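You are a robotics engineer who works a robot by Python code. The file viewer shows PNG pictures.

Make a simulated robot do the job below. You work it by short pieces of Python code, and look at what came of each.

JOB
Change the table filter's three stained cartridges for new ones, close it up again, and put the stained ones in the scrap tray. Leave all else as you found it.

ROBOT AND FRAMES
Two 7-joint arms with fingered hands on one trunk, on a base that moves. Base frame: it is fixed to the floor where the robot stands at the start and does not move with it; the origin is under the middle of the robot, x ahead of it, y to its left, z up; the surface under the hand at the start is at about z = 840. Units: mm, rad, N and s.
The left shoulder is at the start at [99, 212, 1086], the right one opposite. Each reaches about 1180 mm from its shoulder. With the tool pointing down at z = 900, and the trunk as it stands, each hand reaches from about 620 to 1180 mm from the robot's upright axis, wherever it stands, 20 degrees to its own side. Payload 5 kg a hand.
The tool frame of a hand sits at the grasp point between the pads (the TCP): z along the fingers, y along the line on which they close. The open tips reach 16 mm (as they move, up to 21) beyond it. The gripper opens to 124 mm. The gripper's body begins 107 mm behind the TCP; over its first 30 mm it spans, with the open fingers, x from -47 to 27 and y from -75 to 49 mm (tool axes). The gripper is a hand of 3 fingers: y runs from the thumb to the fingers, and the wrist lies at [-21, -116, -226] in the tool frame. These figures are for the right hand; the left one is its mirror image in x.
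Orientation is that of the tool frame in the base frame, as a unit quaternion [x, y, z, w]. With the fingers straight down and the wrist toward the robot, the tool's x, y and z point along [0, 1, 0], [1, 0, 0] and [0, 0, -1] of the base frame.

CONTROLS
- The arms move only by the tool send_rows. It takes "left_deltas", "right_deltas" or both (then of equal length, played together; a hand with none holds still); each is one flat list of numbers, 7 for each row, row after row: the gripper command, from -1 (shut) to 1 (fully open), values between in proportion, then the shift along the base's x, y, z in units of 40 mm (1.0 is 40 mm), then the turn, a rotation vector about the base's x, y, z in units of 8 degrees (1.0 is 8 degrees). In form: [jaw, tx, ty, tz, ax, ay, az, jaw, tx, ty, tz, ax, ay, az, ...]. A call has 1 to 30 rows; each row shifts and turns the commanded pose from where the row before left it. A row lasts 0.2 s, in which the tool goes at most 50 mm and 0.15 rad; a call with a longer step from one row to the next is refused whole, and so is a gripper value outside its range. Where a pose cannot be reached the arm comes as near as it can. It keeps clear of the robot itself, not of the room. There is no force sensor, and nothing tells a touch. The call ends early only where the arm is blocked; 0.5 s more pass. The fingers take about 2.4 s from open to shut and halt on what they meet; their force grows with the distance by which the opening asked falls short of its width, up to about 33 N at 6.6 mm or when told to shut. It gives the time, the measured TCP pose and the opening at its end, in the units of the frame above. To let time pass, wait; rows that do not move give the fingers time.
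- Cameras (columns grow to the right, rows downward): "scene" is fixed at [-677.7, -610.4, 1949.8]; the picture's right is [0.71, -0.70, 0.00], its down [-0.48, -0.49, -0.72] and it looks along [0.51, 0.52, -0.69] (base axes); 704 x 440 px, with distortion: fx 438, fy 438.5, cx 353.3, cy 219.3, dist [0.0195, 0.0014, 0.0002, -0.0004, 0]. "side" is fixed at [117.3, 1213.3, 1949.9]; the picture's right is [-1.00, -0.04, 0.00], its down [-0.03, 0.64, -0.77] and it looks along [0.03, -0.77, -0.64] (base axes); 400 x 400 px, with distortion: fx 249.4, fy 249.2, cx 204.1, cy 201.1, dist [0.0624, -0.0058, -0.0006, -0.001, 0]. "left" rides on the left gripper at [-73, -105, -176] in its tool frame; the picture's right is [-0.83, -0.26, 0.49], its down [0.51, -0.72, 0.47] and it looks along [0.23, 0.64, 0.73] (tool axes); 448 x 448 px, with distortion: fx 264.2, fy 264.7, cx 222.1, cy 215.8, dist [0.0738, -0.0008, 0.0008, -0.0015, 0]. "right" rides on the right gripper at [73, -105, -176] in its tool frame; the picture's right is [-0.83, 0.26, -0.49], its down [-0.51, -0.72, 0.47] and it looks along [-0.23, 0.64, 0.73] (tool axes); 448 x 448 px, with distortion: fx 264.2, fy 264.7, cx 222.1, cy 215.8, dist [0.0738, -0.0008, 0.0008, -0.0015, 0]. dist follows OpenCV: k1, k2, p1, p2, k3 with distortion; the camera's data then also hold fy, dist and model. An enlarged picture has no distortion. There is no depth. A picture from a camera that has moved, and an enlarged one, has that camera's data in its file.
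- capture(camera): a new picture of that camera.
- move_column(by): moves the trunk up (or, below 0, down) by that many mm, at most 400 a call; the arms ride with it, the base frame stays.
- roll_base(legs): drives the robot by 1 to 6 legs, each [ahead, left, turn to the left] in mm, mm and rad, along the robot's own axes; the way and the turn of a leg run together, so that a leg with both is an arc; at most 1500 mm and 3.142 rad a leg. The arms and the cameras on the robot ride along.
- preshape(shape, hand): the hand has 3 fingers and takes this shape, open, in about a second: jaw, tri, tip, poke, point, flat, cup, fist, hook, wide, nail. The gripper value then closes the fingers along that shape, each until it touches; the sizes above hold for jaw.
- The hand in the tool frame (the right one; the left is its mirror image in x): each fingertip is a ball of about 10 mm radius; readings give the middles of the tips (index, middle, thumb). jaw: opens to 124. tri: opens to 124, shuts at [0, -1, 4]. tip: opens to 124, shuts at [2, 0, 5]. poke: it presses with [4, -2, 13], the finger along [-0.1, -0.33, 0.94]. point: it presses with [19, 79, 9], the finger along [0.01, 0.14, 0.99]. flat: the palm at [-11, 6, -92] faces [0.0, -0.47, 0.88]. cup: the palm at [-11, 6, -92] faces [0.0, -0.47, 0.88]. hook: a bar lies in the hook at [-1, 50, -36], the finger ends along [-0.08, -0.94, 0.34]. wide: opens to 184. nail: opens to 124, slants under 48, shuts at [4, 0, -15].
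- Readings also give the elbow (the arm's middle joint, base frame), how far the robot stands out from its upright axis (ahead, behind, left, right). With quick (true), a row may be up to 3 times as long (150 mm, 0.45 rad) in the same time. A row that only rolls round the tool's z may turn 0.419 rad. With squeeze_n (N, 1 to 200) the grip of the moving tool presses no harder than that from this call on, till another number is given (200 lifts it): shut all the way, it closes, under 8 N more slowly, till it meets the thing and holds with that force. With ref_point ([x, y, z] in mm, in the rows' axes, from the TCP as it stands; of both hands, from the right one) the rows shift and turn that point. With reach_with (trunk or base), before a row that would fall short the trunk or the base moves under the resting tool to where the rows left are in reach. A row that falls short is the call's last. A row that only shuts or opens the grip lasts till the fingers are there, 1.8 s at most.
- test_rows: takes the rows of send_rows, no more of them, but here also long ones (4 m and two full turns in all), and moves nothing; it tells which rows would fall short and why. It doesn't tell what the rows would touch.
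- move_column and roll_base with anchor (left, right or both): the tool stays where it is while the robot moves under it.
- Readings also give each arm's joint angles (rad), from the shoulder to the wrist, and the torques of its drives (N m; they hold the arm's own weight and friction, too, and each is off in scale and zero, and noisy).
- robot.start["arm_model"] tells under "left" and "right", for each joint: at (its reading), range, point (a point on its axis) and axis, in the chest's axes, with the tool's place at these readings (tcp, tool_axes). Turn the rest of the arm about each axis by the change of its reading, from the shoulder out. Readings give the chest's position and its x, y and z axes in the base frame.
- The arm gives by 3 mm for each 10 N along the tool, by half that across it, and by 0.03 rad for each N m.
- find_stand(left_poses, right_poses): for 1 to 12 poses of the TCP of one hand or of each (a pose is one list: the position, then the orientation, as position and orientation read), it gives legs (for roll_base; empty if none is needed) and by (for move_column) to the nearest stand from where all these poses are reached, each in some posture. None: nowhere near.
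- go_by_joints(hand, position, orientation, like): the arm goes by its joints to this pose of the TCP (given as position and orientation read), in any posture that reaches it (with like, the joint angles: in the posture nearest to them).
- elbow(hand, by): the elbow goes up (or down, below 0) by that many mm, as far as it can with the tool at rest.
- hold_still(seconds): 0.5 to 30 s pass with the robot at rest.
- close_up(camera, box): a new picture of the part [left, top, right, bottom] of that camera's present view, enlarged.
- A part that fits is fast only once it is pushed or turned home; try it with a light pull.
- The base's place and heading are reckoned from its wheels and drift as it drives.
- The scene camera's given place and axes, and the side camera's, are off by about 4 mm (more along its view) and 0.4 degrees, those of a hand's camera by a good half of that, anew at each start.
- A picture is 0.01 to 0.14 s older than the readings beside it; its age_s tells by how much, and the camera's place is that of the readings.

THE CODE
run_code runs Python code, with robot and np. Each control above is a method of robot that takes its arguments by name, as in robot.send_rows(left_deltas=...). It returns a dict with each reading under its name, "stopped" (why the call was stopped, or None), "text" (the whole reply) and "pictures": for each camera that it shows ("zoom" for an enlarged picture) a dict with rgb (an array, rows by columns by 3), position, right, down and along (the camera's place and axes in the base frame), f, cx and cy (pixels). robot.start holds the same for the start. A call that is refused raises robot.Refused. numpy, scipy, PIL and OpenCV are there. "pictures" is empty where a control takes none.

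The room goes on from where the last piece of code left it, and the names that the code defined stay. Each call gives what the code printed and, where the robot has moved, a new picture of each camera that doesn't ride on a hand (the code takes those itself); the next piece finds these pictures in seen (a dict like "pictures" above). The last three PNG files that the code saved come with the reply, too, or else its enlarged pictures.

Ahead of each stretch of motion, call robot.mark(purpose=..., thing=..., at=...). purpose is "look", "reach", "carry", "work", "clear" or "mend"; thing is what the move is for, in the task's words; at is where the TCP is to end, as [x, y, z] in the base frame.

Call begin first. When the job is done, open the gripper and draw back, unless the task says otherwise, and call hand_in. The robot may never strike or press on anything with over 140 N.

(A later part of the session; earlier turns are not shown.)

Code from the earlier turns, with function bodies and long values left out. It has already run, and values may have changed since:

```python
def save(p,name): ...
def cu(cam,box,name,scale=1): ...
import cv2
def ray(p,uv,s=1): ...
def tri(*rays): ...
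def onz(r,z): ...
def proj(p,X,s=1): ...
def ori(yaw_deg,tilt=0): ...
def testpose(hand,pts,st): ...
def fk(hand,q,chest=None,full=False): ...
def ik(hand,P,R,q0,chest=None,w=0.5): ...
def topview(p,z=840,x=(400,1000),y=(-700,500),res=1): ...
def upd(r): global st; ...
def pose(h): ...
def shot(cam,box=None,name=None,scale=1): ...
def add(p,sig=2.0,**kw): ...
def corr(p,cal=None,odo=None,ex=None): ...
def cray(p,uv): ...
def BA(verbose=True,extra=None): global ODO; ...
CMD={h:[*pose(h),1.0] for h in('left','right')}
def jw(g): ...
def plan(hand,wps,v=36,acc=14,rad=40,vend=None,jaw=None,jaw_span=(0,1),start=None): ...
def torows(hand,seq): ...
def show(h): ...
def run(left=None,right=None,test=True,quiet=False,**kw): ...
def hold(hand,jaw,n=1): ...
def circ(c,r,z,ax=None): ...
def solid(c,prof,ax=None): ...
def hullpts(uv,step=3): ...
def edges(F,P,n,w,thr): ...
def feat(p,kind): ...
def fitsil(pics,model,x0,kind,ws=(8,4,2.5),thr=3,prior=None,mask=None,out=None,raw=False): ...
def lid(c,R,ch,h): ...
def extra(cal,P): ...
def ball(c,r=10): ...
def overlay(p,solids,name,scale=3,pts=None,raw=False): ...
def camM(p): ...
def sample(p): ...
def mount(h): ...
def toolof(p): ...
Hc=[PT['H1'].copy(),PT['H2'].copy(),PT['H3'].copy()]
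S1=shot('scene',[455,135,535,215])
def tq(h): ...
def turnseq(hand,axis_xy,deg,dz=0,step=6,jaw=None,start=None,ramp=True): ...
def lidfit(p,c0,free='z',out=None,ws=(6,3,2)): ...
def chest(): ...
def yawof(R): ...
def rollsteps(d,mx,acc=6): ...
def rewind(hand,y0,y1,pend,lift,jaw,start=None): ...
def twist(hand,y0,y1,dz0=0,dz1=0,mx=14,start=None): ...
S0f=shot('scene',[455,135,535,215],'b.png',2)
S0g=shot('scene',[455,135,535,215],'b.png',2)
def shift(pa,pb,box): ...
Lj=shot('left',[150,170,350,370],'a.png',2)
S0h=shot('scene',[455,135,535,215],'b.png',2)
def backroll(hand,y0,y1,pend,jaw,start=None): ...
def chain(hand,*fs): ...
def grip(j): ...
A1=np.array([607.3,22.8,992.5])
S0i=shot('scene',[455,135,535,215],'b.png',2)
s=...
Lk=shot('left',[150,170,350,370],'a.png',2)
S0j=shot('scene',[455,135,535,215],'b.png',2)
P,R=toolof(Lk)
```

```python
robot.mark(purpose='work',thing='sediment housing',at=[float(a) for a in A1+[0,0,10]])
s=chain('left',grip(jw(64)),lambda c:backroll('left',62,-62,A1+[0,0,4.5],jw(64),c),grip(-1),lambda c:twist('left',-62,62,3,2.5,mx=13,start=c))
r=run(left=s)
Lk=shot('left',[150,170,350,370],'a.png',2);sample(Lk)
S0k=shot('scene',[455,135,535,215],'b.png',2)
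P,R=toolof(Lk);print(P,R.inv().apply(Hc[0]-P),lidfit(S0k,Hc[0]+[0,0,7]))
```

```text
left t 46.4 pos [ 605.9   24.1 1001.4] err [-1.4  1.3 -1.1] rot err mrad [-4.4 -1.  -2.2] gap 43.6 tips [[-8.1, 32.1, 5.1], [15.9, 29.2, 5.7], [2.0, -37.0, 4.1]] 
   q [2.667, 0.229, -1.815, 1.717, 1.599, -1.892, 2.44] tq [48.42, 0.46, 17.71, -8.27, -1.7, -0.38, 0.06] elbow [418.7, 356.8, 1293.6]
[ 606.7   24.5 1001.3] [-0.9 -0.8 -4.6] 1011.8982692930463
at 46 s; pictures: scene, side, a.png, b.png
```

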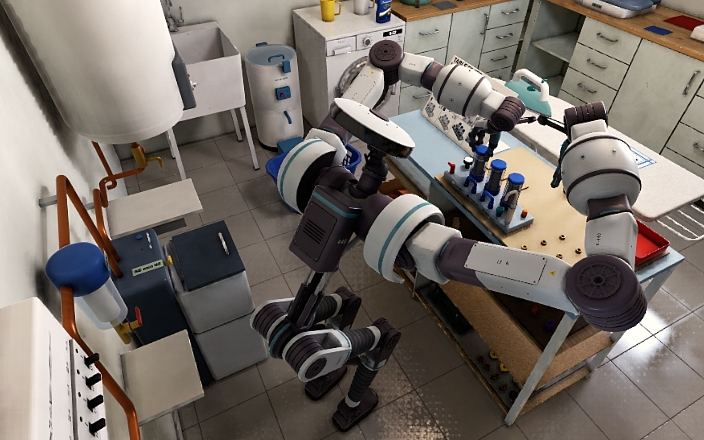

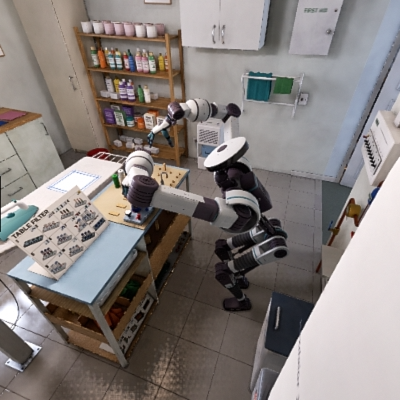

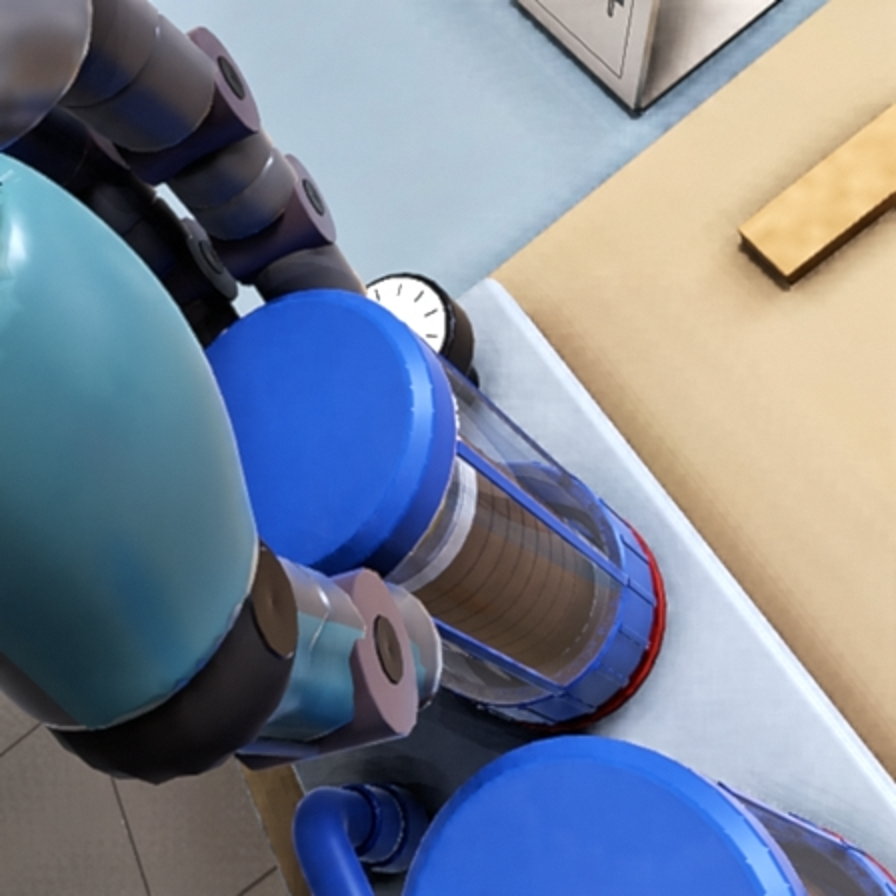

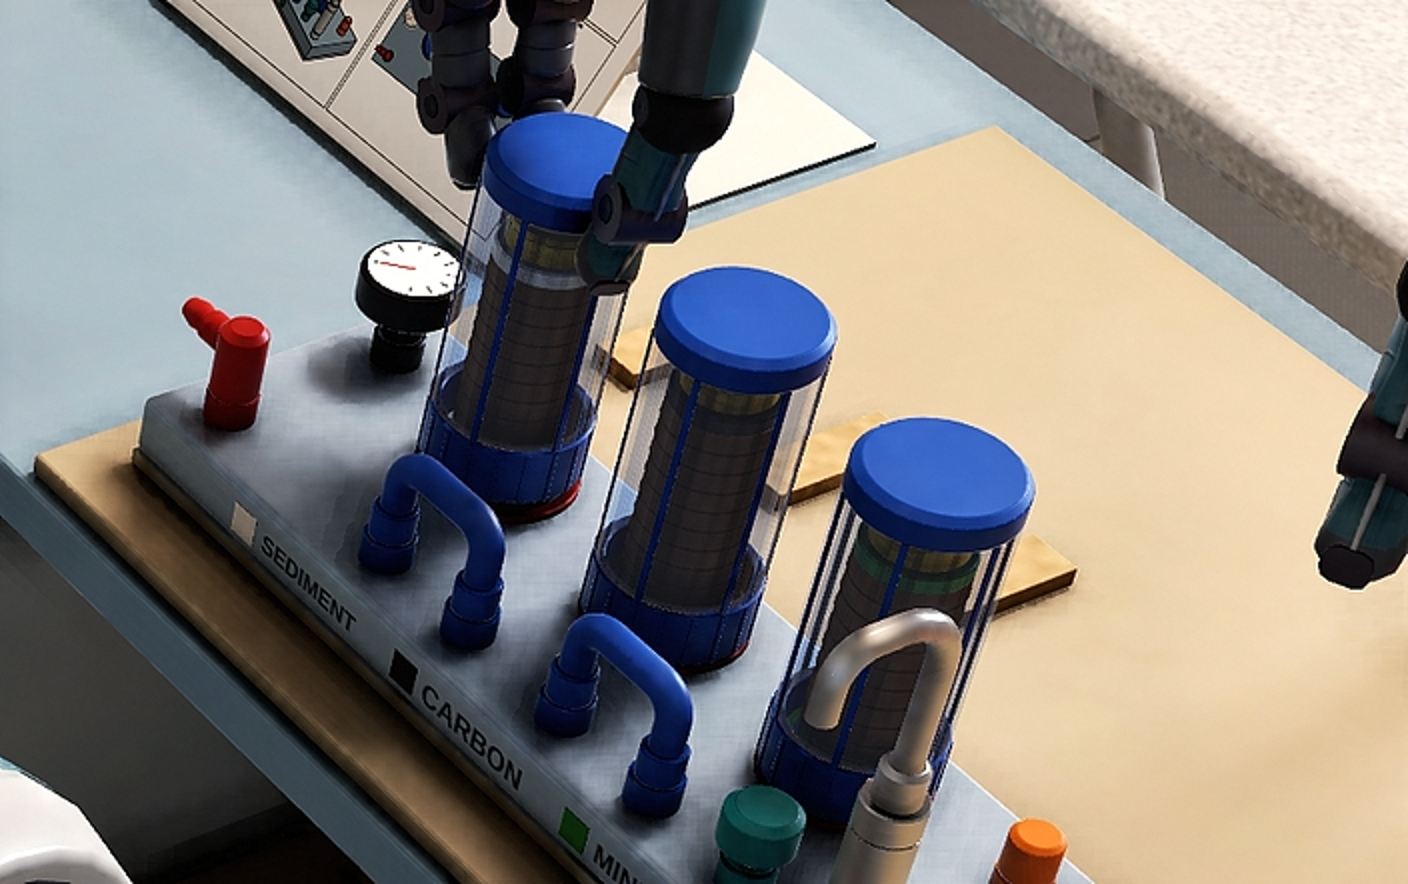

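```python
robot.mark(purpose='carry',thing='sediment housing',at=[float(a) for a in CMD['left'][0]+[0,0,8]])
r=run(left=plan('left',[(CMD['left'][0]+[0,0,8],None)],v=4,acc=4))
Lk2=shot('left',[150,170,350,370],'a.png',2);sample(Lk2)
S0l=shot('scene',[455,135,535,215],'b.png',2)
P,R=toolof(Lk2);print(P,R.inv().apply(Hc[0]-P),lidfit(S0l,Hc[0]+[0,0,13]))
```

```text
left t 47.5 pos [ 606.8   24.1 1001.6] err [-0.5  1.3 -8.9] rot err mrad [ 1.5 -2.4 -0.3] gap 41.6 tips [[-8.9, 31.4, 5.2], [15.9, 29.2, 5.7], [2.0, -37.0, 4.1]] 
   q [2.667, 0.225, -1.815, 1.712, 1.6, -1.899, 2.44] tq [55.57, 2.27, 21.52, -11.78, -3.32, -1.06, 0.26] elbow [422.8, 355.0, 1293.7]
[ 608.1   23.5 1003.3] [ 0.8 -0.5 -2.7] 1020.653857356556
at 48 s; pictures: scene, side, a.png, b.png
```

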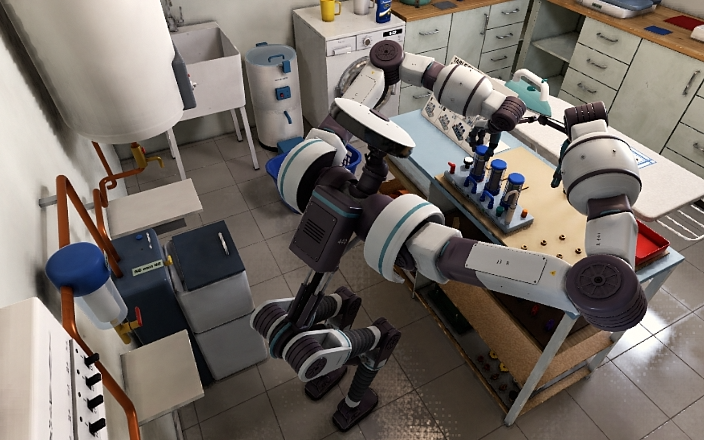

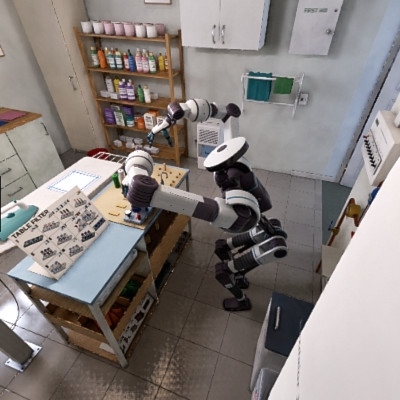

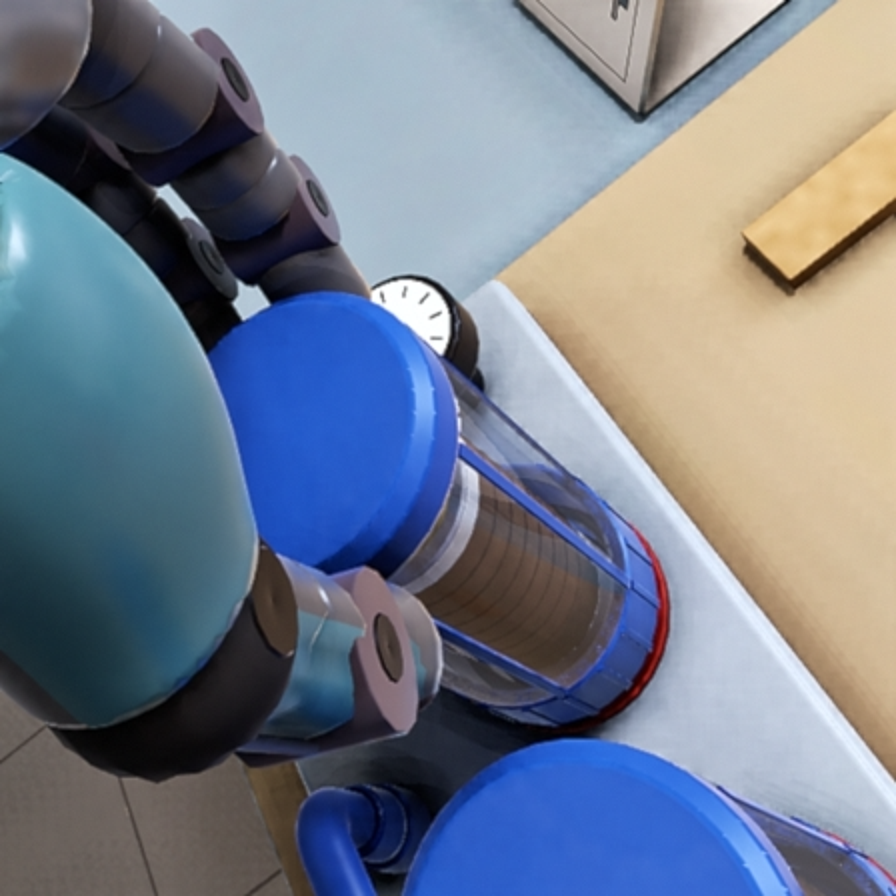

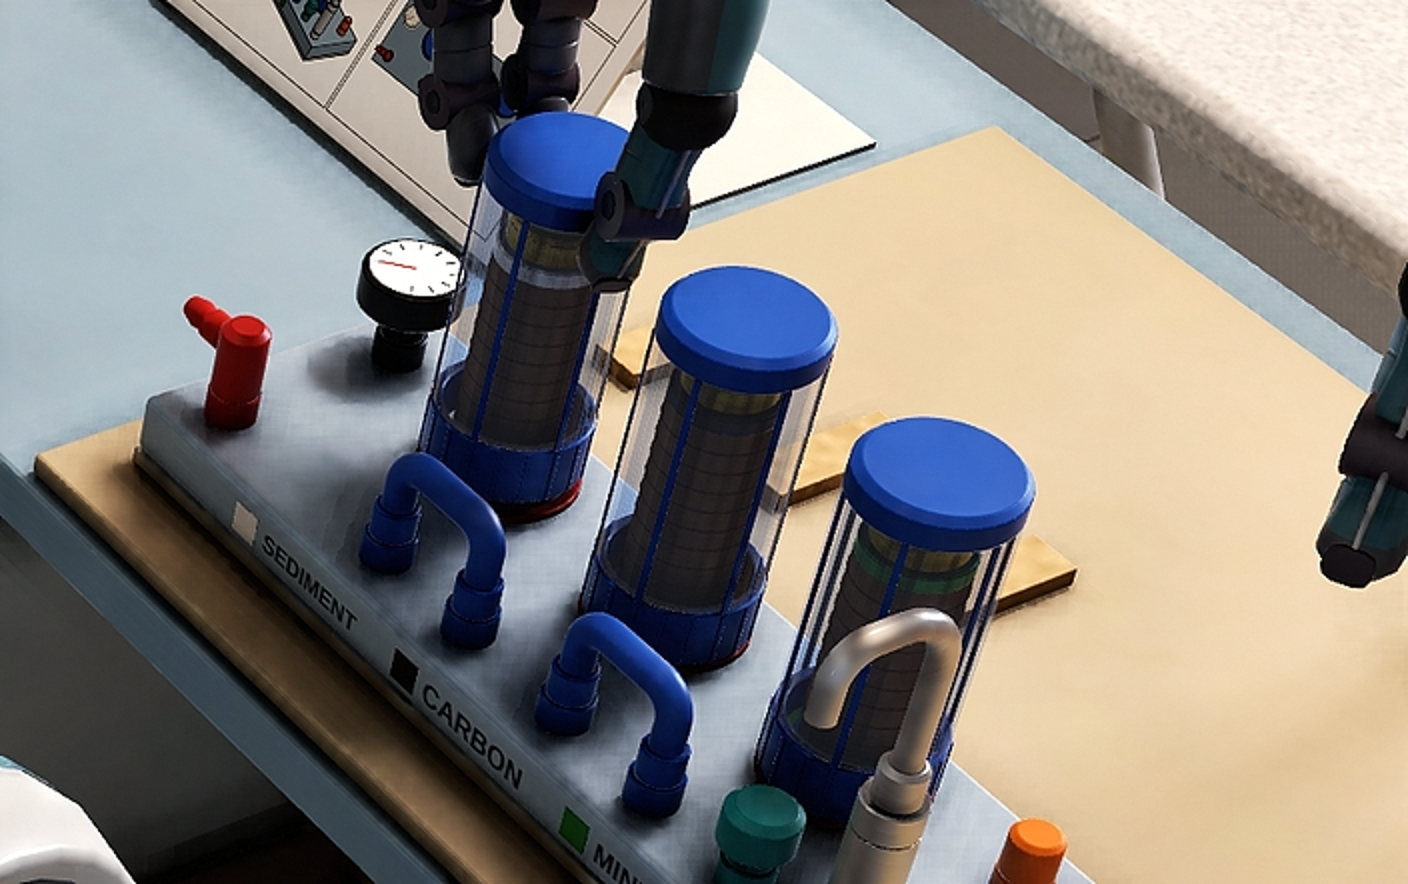

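```python
print(lidfit(S0l,Hc[0]+[0,0,6]))
for i in (1,2): print(lidfit(S0k,Hc[i],'xy')-Hc[i][:2],lidfit(S0l,Hc[i],'xy')-Hc[i][:2])
A1=np.array([607.6,22.8,992.5])
robot.mark(purpose='work',thing='sediment housing',at=[float(a) for a in A1+[0,0,10]])
s=chain('left',lambda c:plan('left',[(c[0]-[0,0,8],None)],v=6,acc=6,start=c),grip(jw(64)),lambda c:backroll('left',62,-62,A1+[0,0,4.5],jw(64),c),grip(-1),lambda c:twist('left',-62,40,3,2.5,mx=12,start=c))
r=run(left=s,squeeze_n=30)
Lk=shot('left',[150,170,350,370],'a.png',2);sample(Lk)
S0m=shot('scene',[455,135,535,215],'b.png',2)
P,R=toolof(Lk);print(P,R.inv().apply(Hc[0]-P),lidfit(S0m,Hc[0]+[0,0,8]))
for i in (1,2): print(lidfit(S0m,Hc[i],'xy')-Hc[i][:2])
```

```text
1012.3948454159878
[ 0.5 -0.3] [ 1.  -0.3]
[ 0.5 -0.1] [ 0.7 -0.1]
left t 55.1 pos [606.5  24.1 999.3] err [-1.1  1.3 -3.2] rot err mrad [-3.5 -2.8 -2.8] gap 40.4 tips [[-8.9, 31.4, 5.2], [15.9, 29.2, 5.7], [1.7, -36.0, 3.6]] 
   q [2.672, 0.311, -1.794, 1.841, 1.443, -1.745, 2.136] tq [49.32, -0.71, 18.79, -10.22, -2.71, 0.91, 0.25] elbow [414.0, 396.9, 1286.8]
[607.   25.1 999.3] [-1.4 -1.  -6.6] 1013.610362164895
[ 1.  -0.3]
[ 0.7 -0.1]
at 55 s; pictures: scene, side, a.png, b.png
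```

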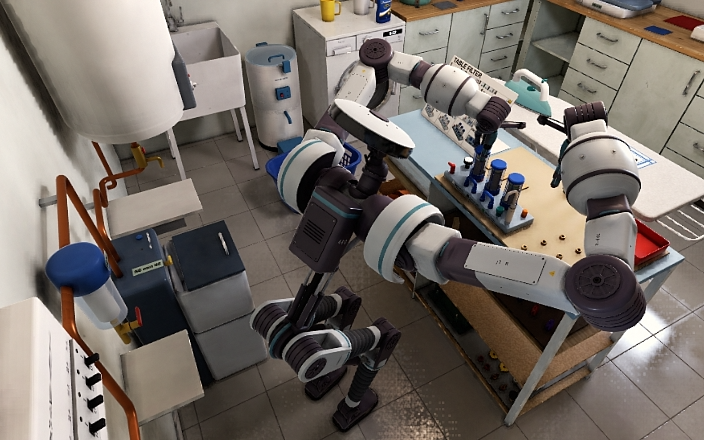

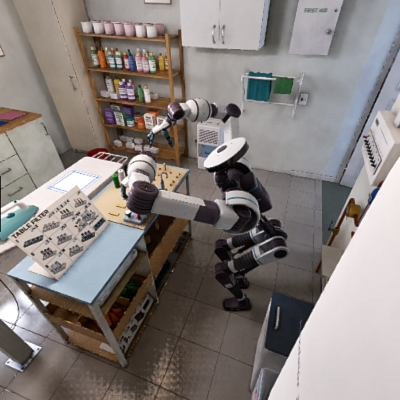

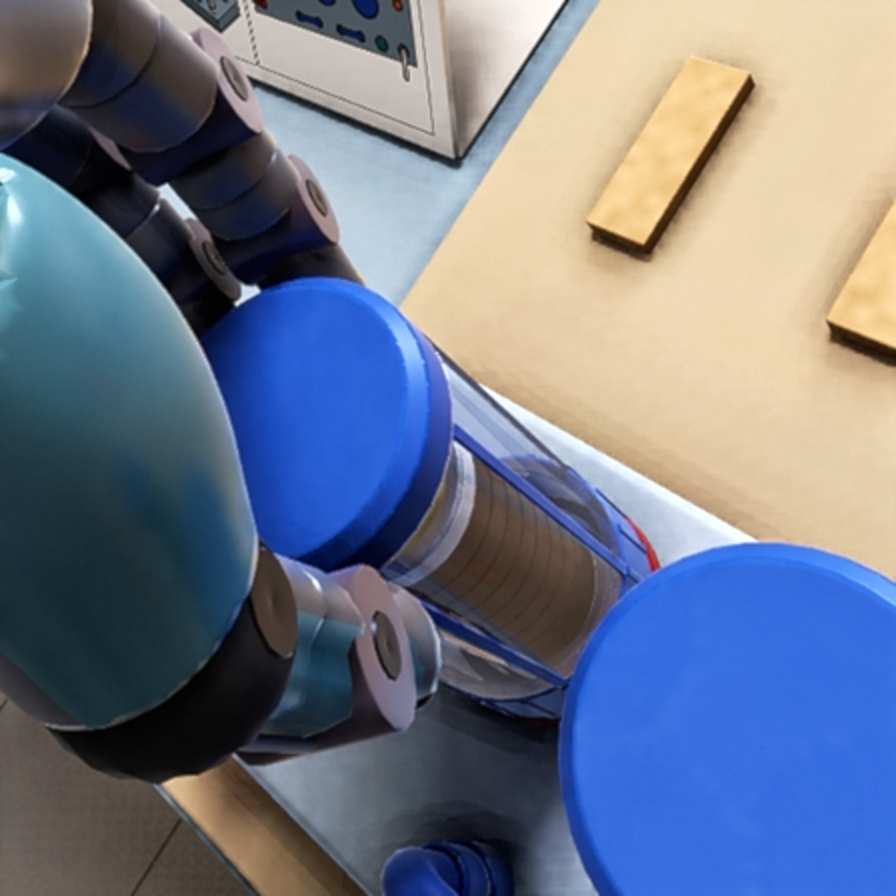

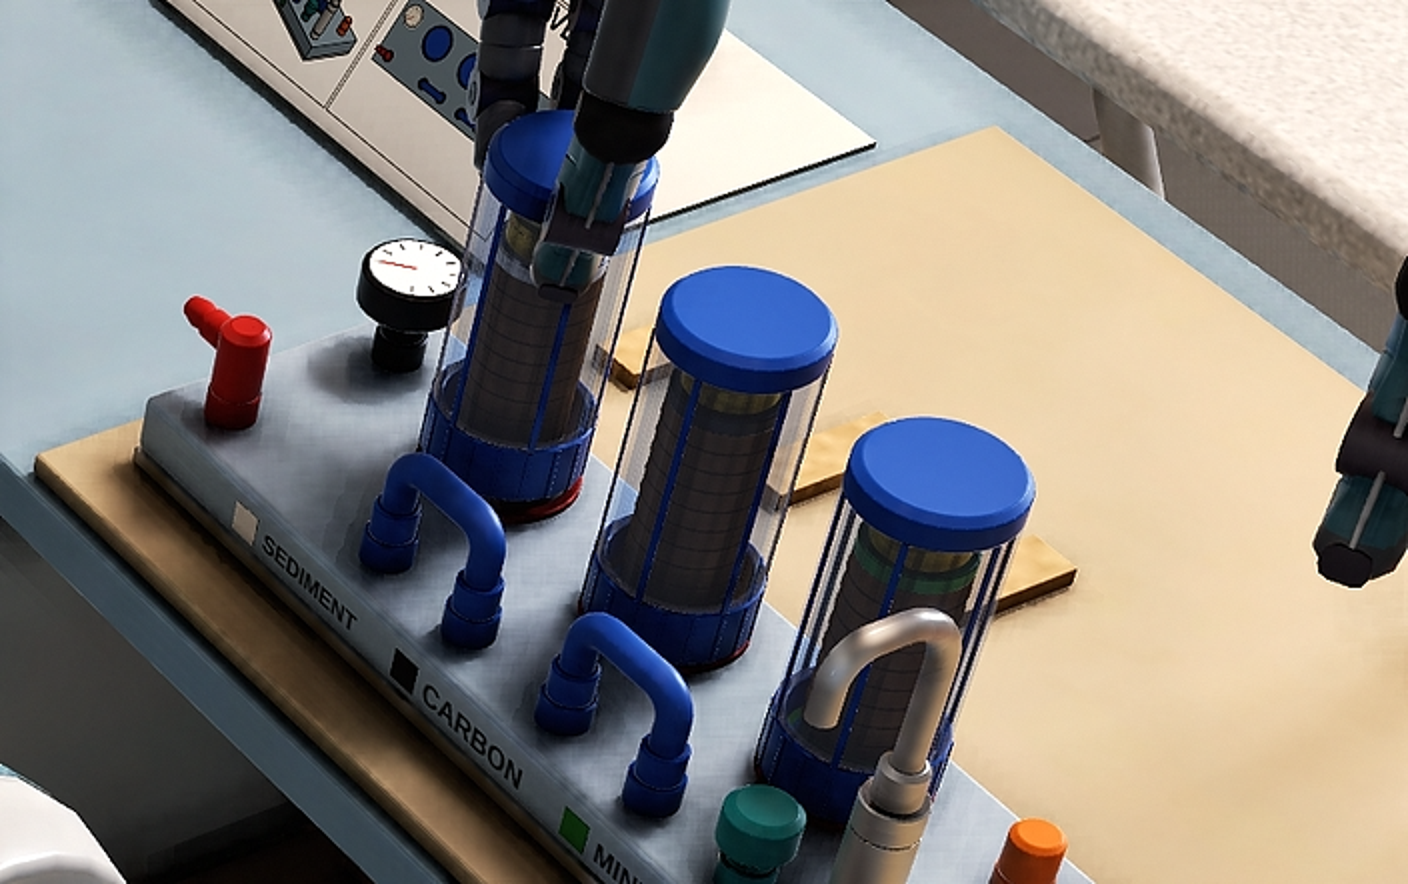

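```python
A1=np.array([608.6,22.6,992.5])
robot.mark(purpose='work',thing='sediment housing',at=[float(a) for a in A1+[0,0,10]])
s=chain('left',lambda c:[(np.array([*A1[:2],c[0][2]]),ori(44),c[2])],lambda c:twist('left',44,90,mx=10,start=c))
r=run(left=s)
Lk=shot('left',[150,170,350,370],'a.png',2);sample(Lk)
S0n=shot('scene',[455,135,535,215],'b.png',2)
D1=np.array([1.3,-0.5,0])
P,R=toolof(Lk);print(P,R.inv().apply(Hc[0]+D1-P),lidfit(S0m,Hc[0]+D1+[0,0,7]),lidfit(S0n,Hc[0]+D1+[0,0,8]))
for i in (1,2): print(lidfit(S0n,Hc[i],'xy')-Hc[i][:2])
```

```text
left t 57.2 pos [607.   24.1 999.9] err [-1.6  1.5 -2.6] rot err mrad [ 4. -0.  0.] gap 39.3 tips [[-7.7, 31.4, 4.6], [15.9, 29.2, 5.7], [4.5, -35.6, 3.2]] 
   q [2.721, 0.12, -1.941, 1.531, 1.904, -1.944, 2.8] tq [52.38, 3.38, 16.19, -12.73, -2.54, -0.26, 0.36] elbow [416.3, 306.8, 1310.2]
[ 606.6   24.7 1000.6] [-1.8 -1.8 -5.4] 1012.5280201736033 1013.0436896502907
[ 1.3 -0.3]
[ 0.9 -0.2]
at 57 s; pictures: scene, side, a.png, b.png
```

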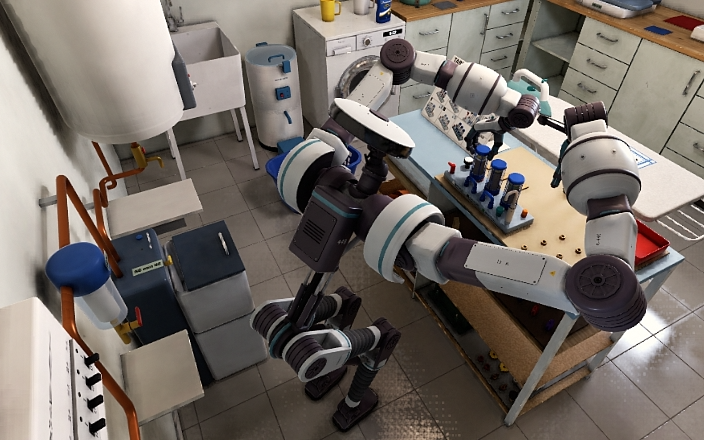

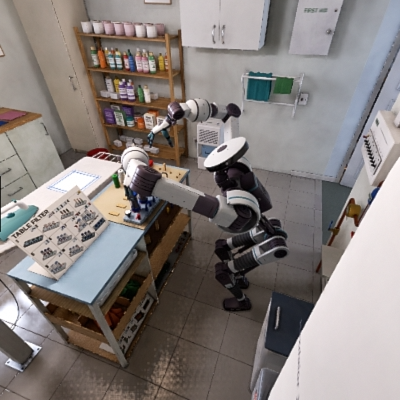

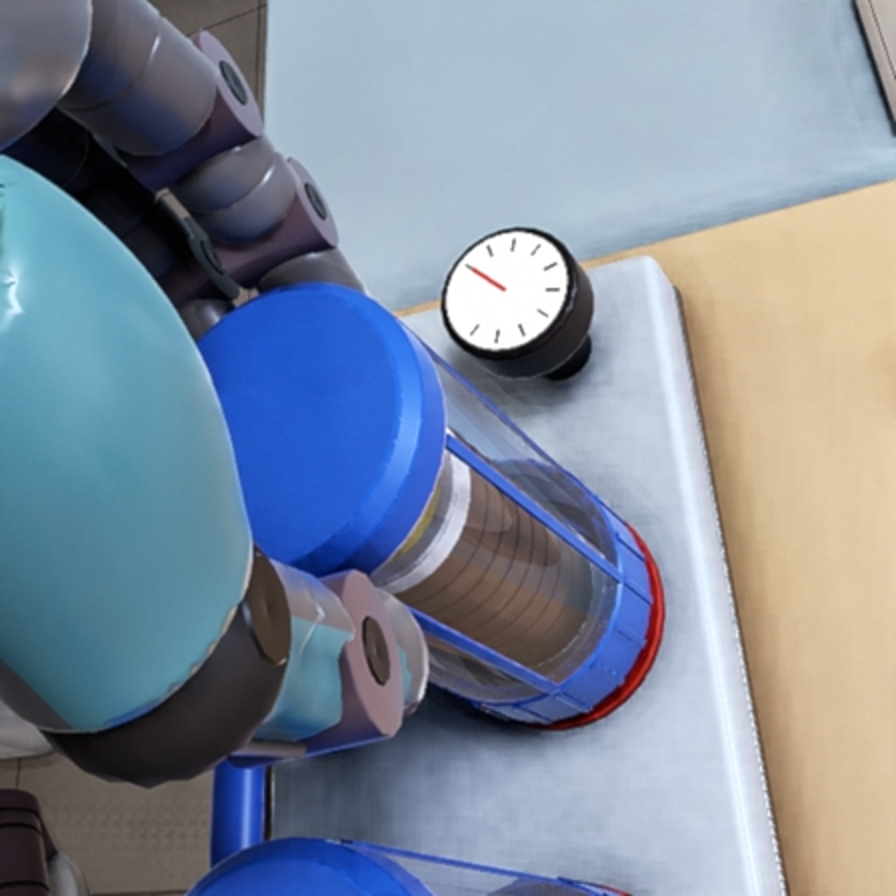

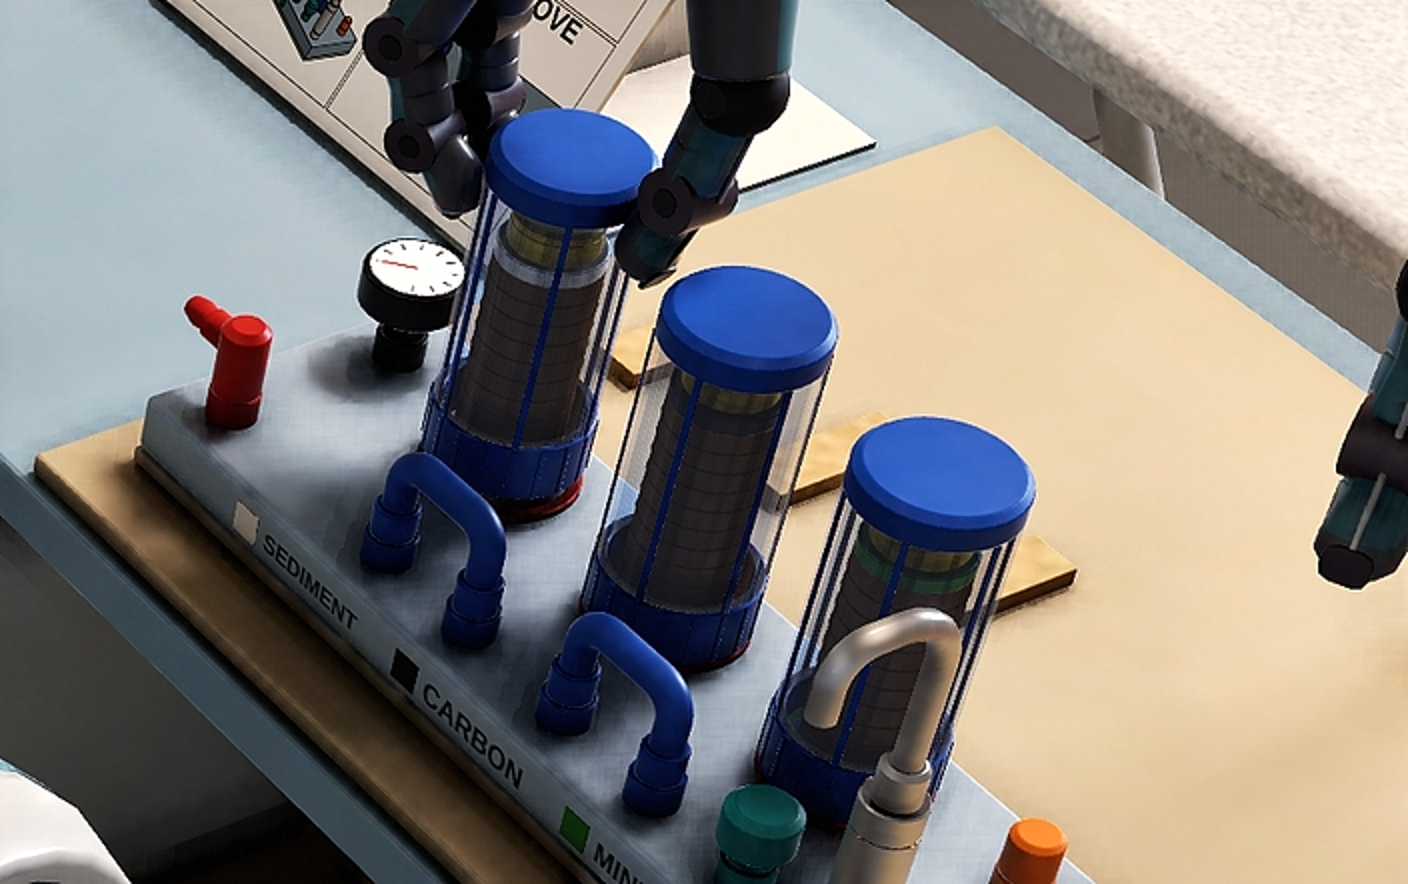

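```python
A1=np.array([607.8,23.2,992.5])
robot.mark(purpose='work',thing='sediment housing',at=[float(a) for a in A1+[0,0,11]])
s=chain('left',grip(jw(63)),lambda c:backroll('left',90,-62,A1+[0,0,6],jw(63),c),grip(-1),lambda c:twist('left',-62,88,2.5,2.5,mx=13,start=c))
r=run(left=s)
Lk=shot('left',[150,170,350,370],'a.png',2);sample(Lk)
S0o=shot('scene',[455,135,535,215],'b.png',2)
def drift(p,idx=(1,2)):
    d=[lidfit(p,Hc[i],'xy')-Hc[i][:2] for i in idx];print('drift',d);return np.r_[2*d[0]-d[1],0]
D1=drift(S0o)
P,R=toolof(Lk);print(P,R.inv().apply(Hc[0]+D1-P),lidfit(S0o,Hc[0]+D1+[0,0,9]))
```

```text
left t 64.5 pos [ 604.6   23.5 1002.5] err [-3.2  0.3 -1. ] rot err mrad [ 1.9 -4.   0.9] gap 43.0 tips [[-8.6, 32.8, 5.0], [16.0, 29.6, 4.0], [1.7, -35.3, 2.4]] 
   q [2.7, 0.133, -1.908, 1.546, 1.866, -1.962, 2.787] tq [49.94, 3.9, 15.16, -11.52, -2.65, 0.2, 0.21] elbow [422.6, 313.8, 1305.7]
drift [array([ 1.4, -0.4]), array([ 1. , -0.2])]
[ 605.6   22.2 1002.7] [-3.3  0.7 -3.2] 1013.9854980315898
at 65 s; pictures: scene, side, a.png, b.png
```

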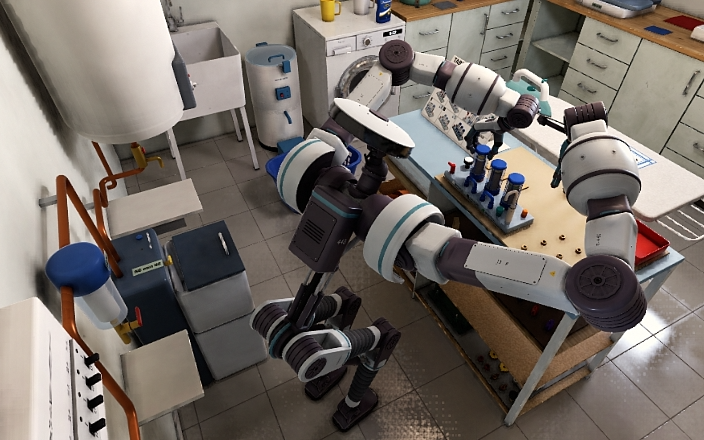

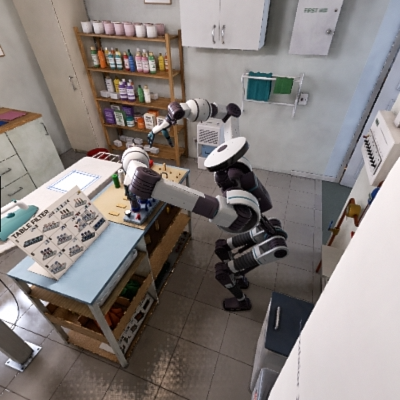

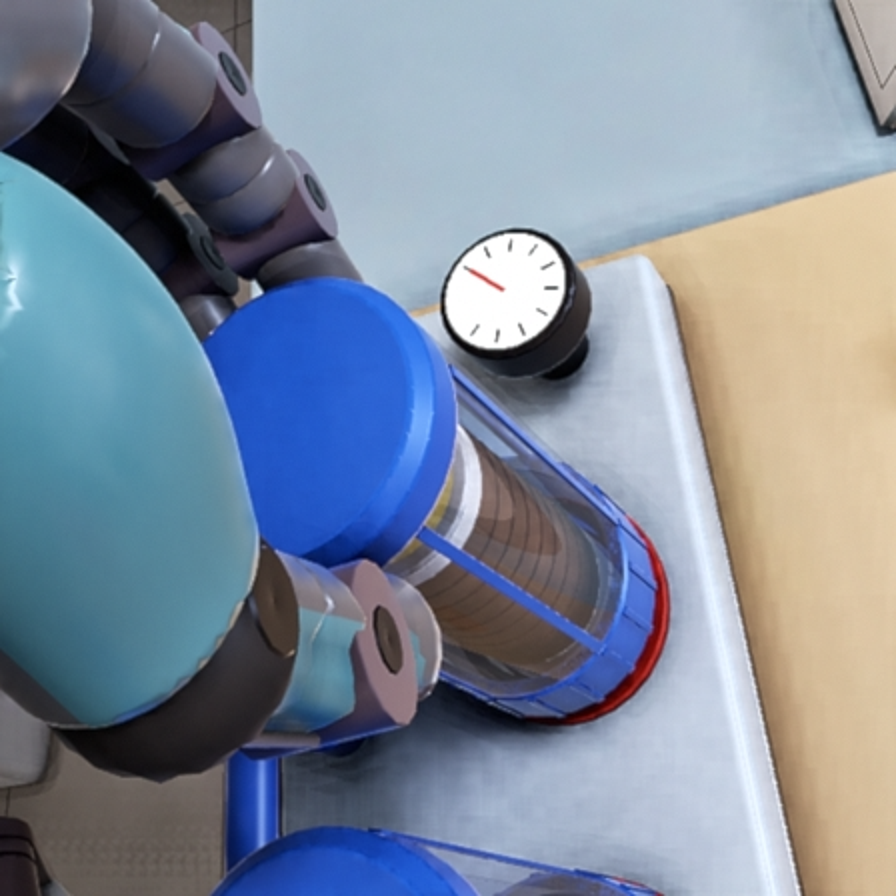

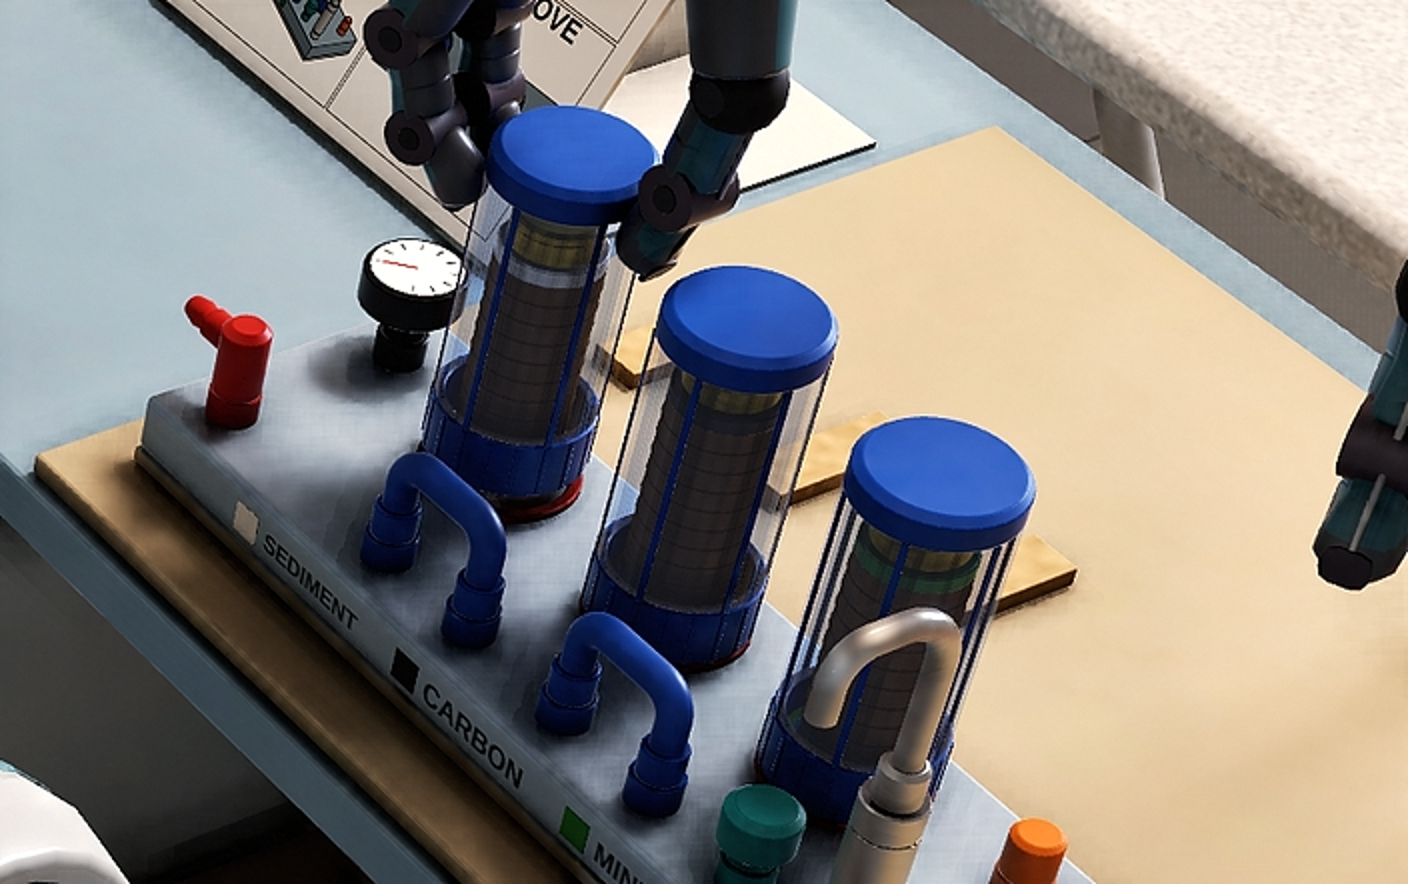

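```python
A1=np.array([608.4,23.0,992.5])
robot.mark(purpose='work',thing='sediment housing',at=[float(a) for a in A1+[0,0,13]])
s=chain('left',grip(jw(63)),lambda c:backroll('left',88,-62,A1+[0,0,7],jw(63),c),grip(-1),lambda c:twist('left',-62,88,3,2.5,mx=13,start=c))
r=run(left=s)
Lk=shot('left',[150,170,350,370],'a.png',2);sample(Lk)
S0p=shot('scene',[455,135,535,215],'b.png',2)
D1=drift(S0p)
P,R=toolof(Lk);print(P,R.inv().apply(Hc[0]+D1-P),lidfit(S0p,Hc[0]+D1+[0,0,10]))
```

```text
left t 72.4 pos [ 608.7   23.8 1005.4] err [0.3 0.8 0.4] rot err mrad [-0.  -2.  -3.1] gap 40.3 tips [[-8.7, 31.5, 5.3], [16.4, 26.1, 5.0], [-3.8, -37.4, 4.3]] 
   q [2.712, 0.133, -1.909, 1.536, 1.869, -1.963, 2.768] tq [46.63, 1.29, 15.21, -8.0, -0.06, -0.73, -0.2] elbow [416.0, 312.0, 1306.9]
drift [array([ 1.4, -0.4]), array([ 1. , -0.2])]
[ 608.7   22.2 1005. ] [-0.1  0.6 -0.9] 1021.5358484089188
at 72 s; pictures: scene, side, a.png, b.png
```

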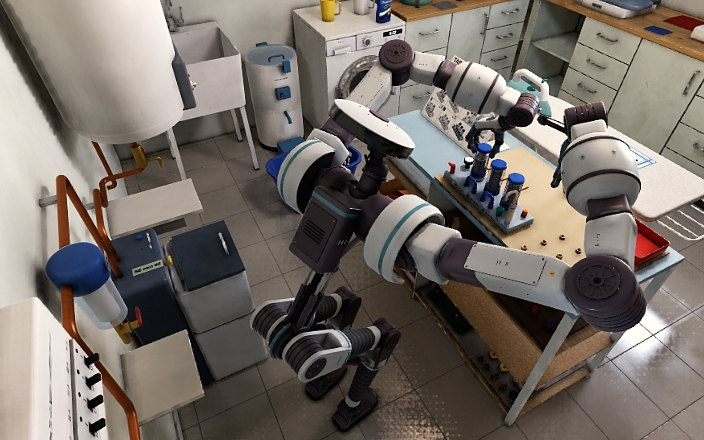

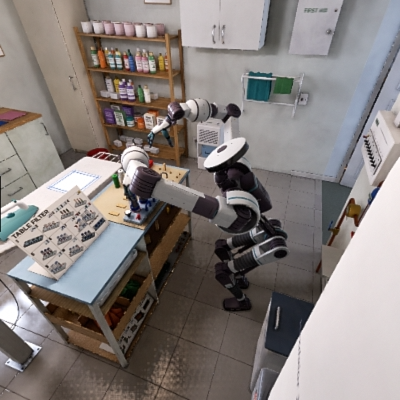

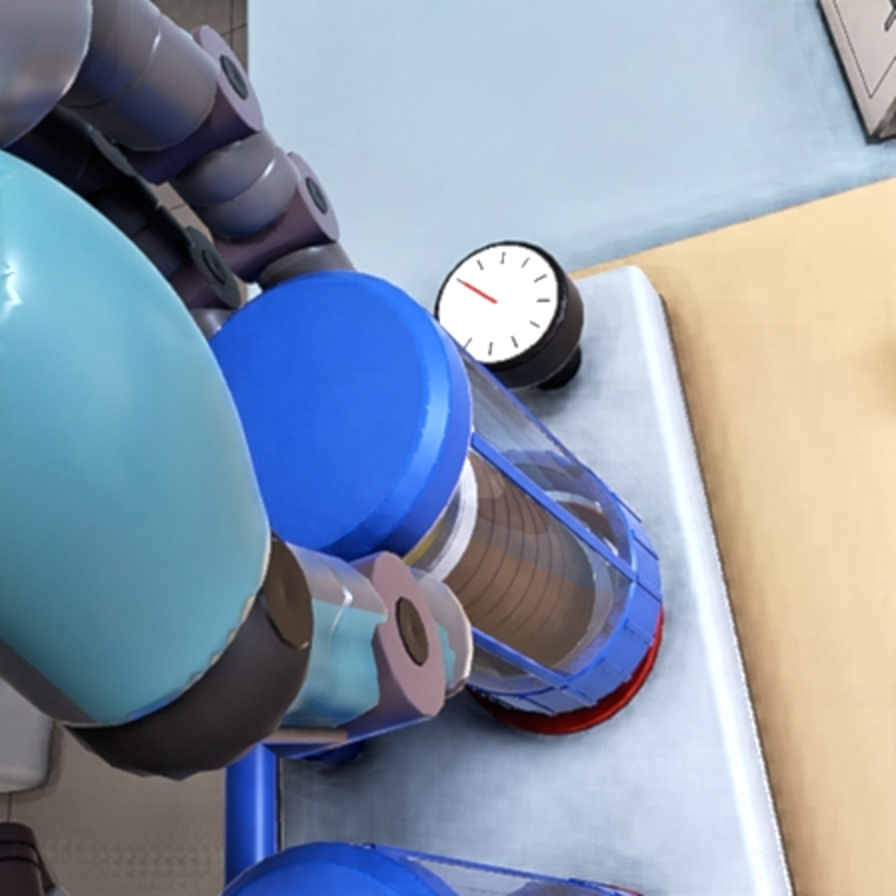

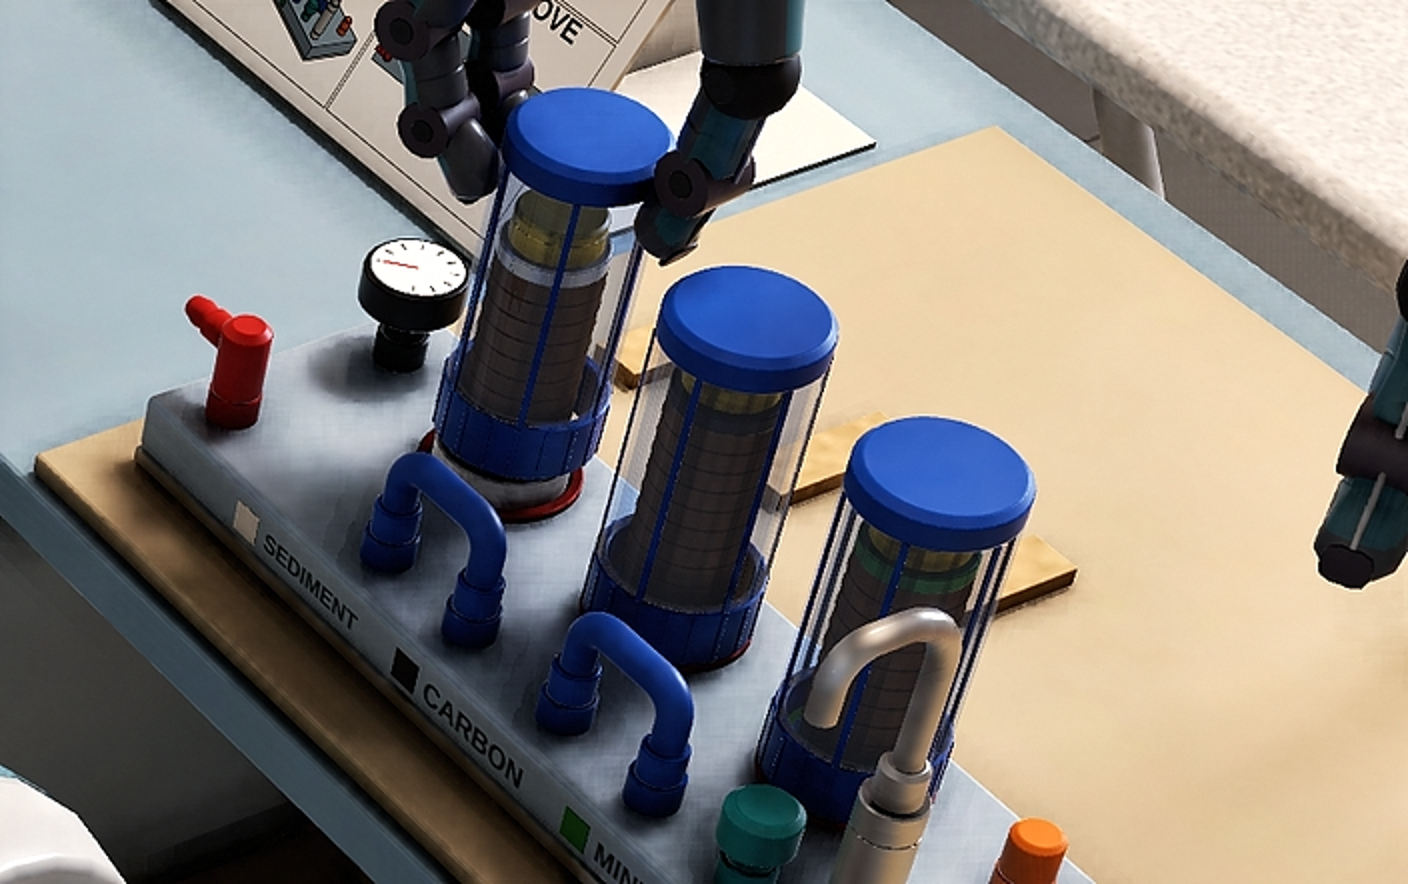

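```python
sd=shot('side',[115,165,181,231],'c.png',2)
# foot geometry from the still-seated second housing
c=Hc[1]+[1.4,-.4,0]
x,m,n=fitsil([S0p],lambda x,i:[solid(c,[(x[0],x[1]),(x[0],x[2])])],[28.5,-108,-126],'blue',ws=(4,2.5),mask=lambda i,j,P,n:n[:,1]>0.2,prior=lambda x:np.array([(x[1]+108)]),out='b.png');print('foot',x,m,n)
FOOT=x
def housing(x): return [solid(x[:3],[(24.7,0),(27.7,-3),(27.7,-12)],x[3:5]/1000),solid(x[:3],[(FOOT[0],FOOT[1]),(FOOT[0],FOOT[2])],x[3:5]/1000)]
x,m,n=fitsil([S0p,Lk],lambda x,i:housing(x),[611,22,1021,0,0],'blue',ws=(7,4,2),mask=lambda i,j,P,n:(np.ones(len(P),bool) if j==0 else (n[:,1]>0.2 if i==0 else n@[.8,.6]>0.1)),out='a.png');print(x,m,n)
```

```text
foot [  28.7 -108.  -126. ] 0.2023094106871497 44
[ 612.6   21.  1020.6    6.5   14.6] 0.2956530528522876 385
at 72 s; pictures: c.png, b.png, a.png
```

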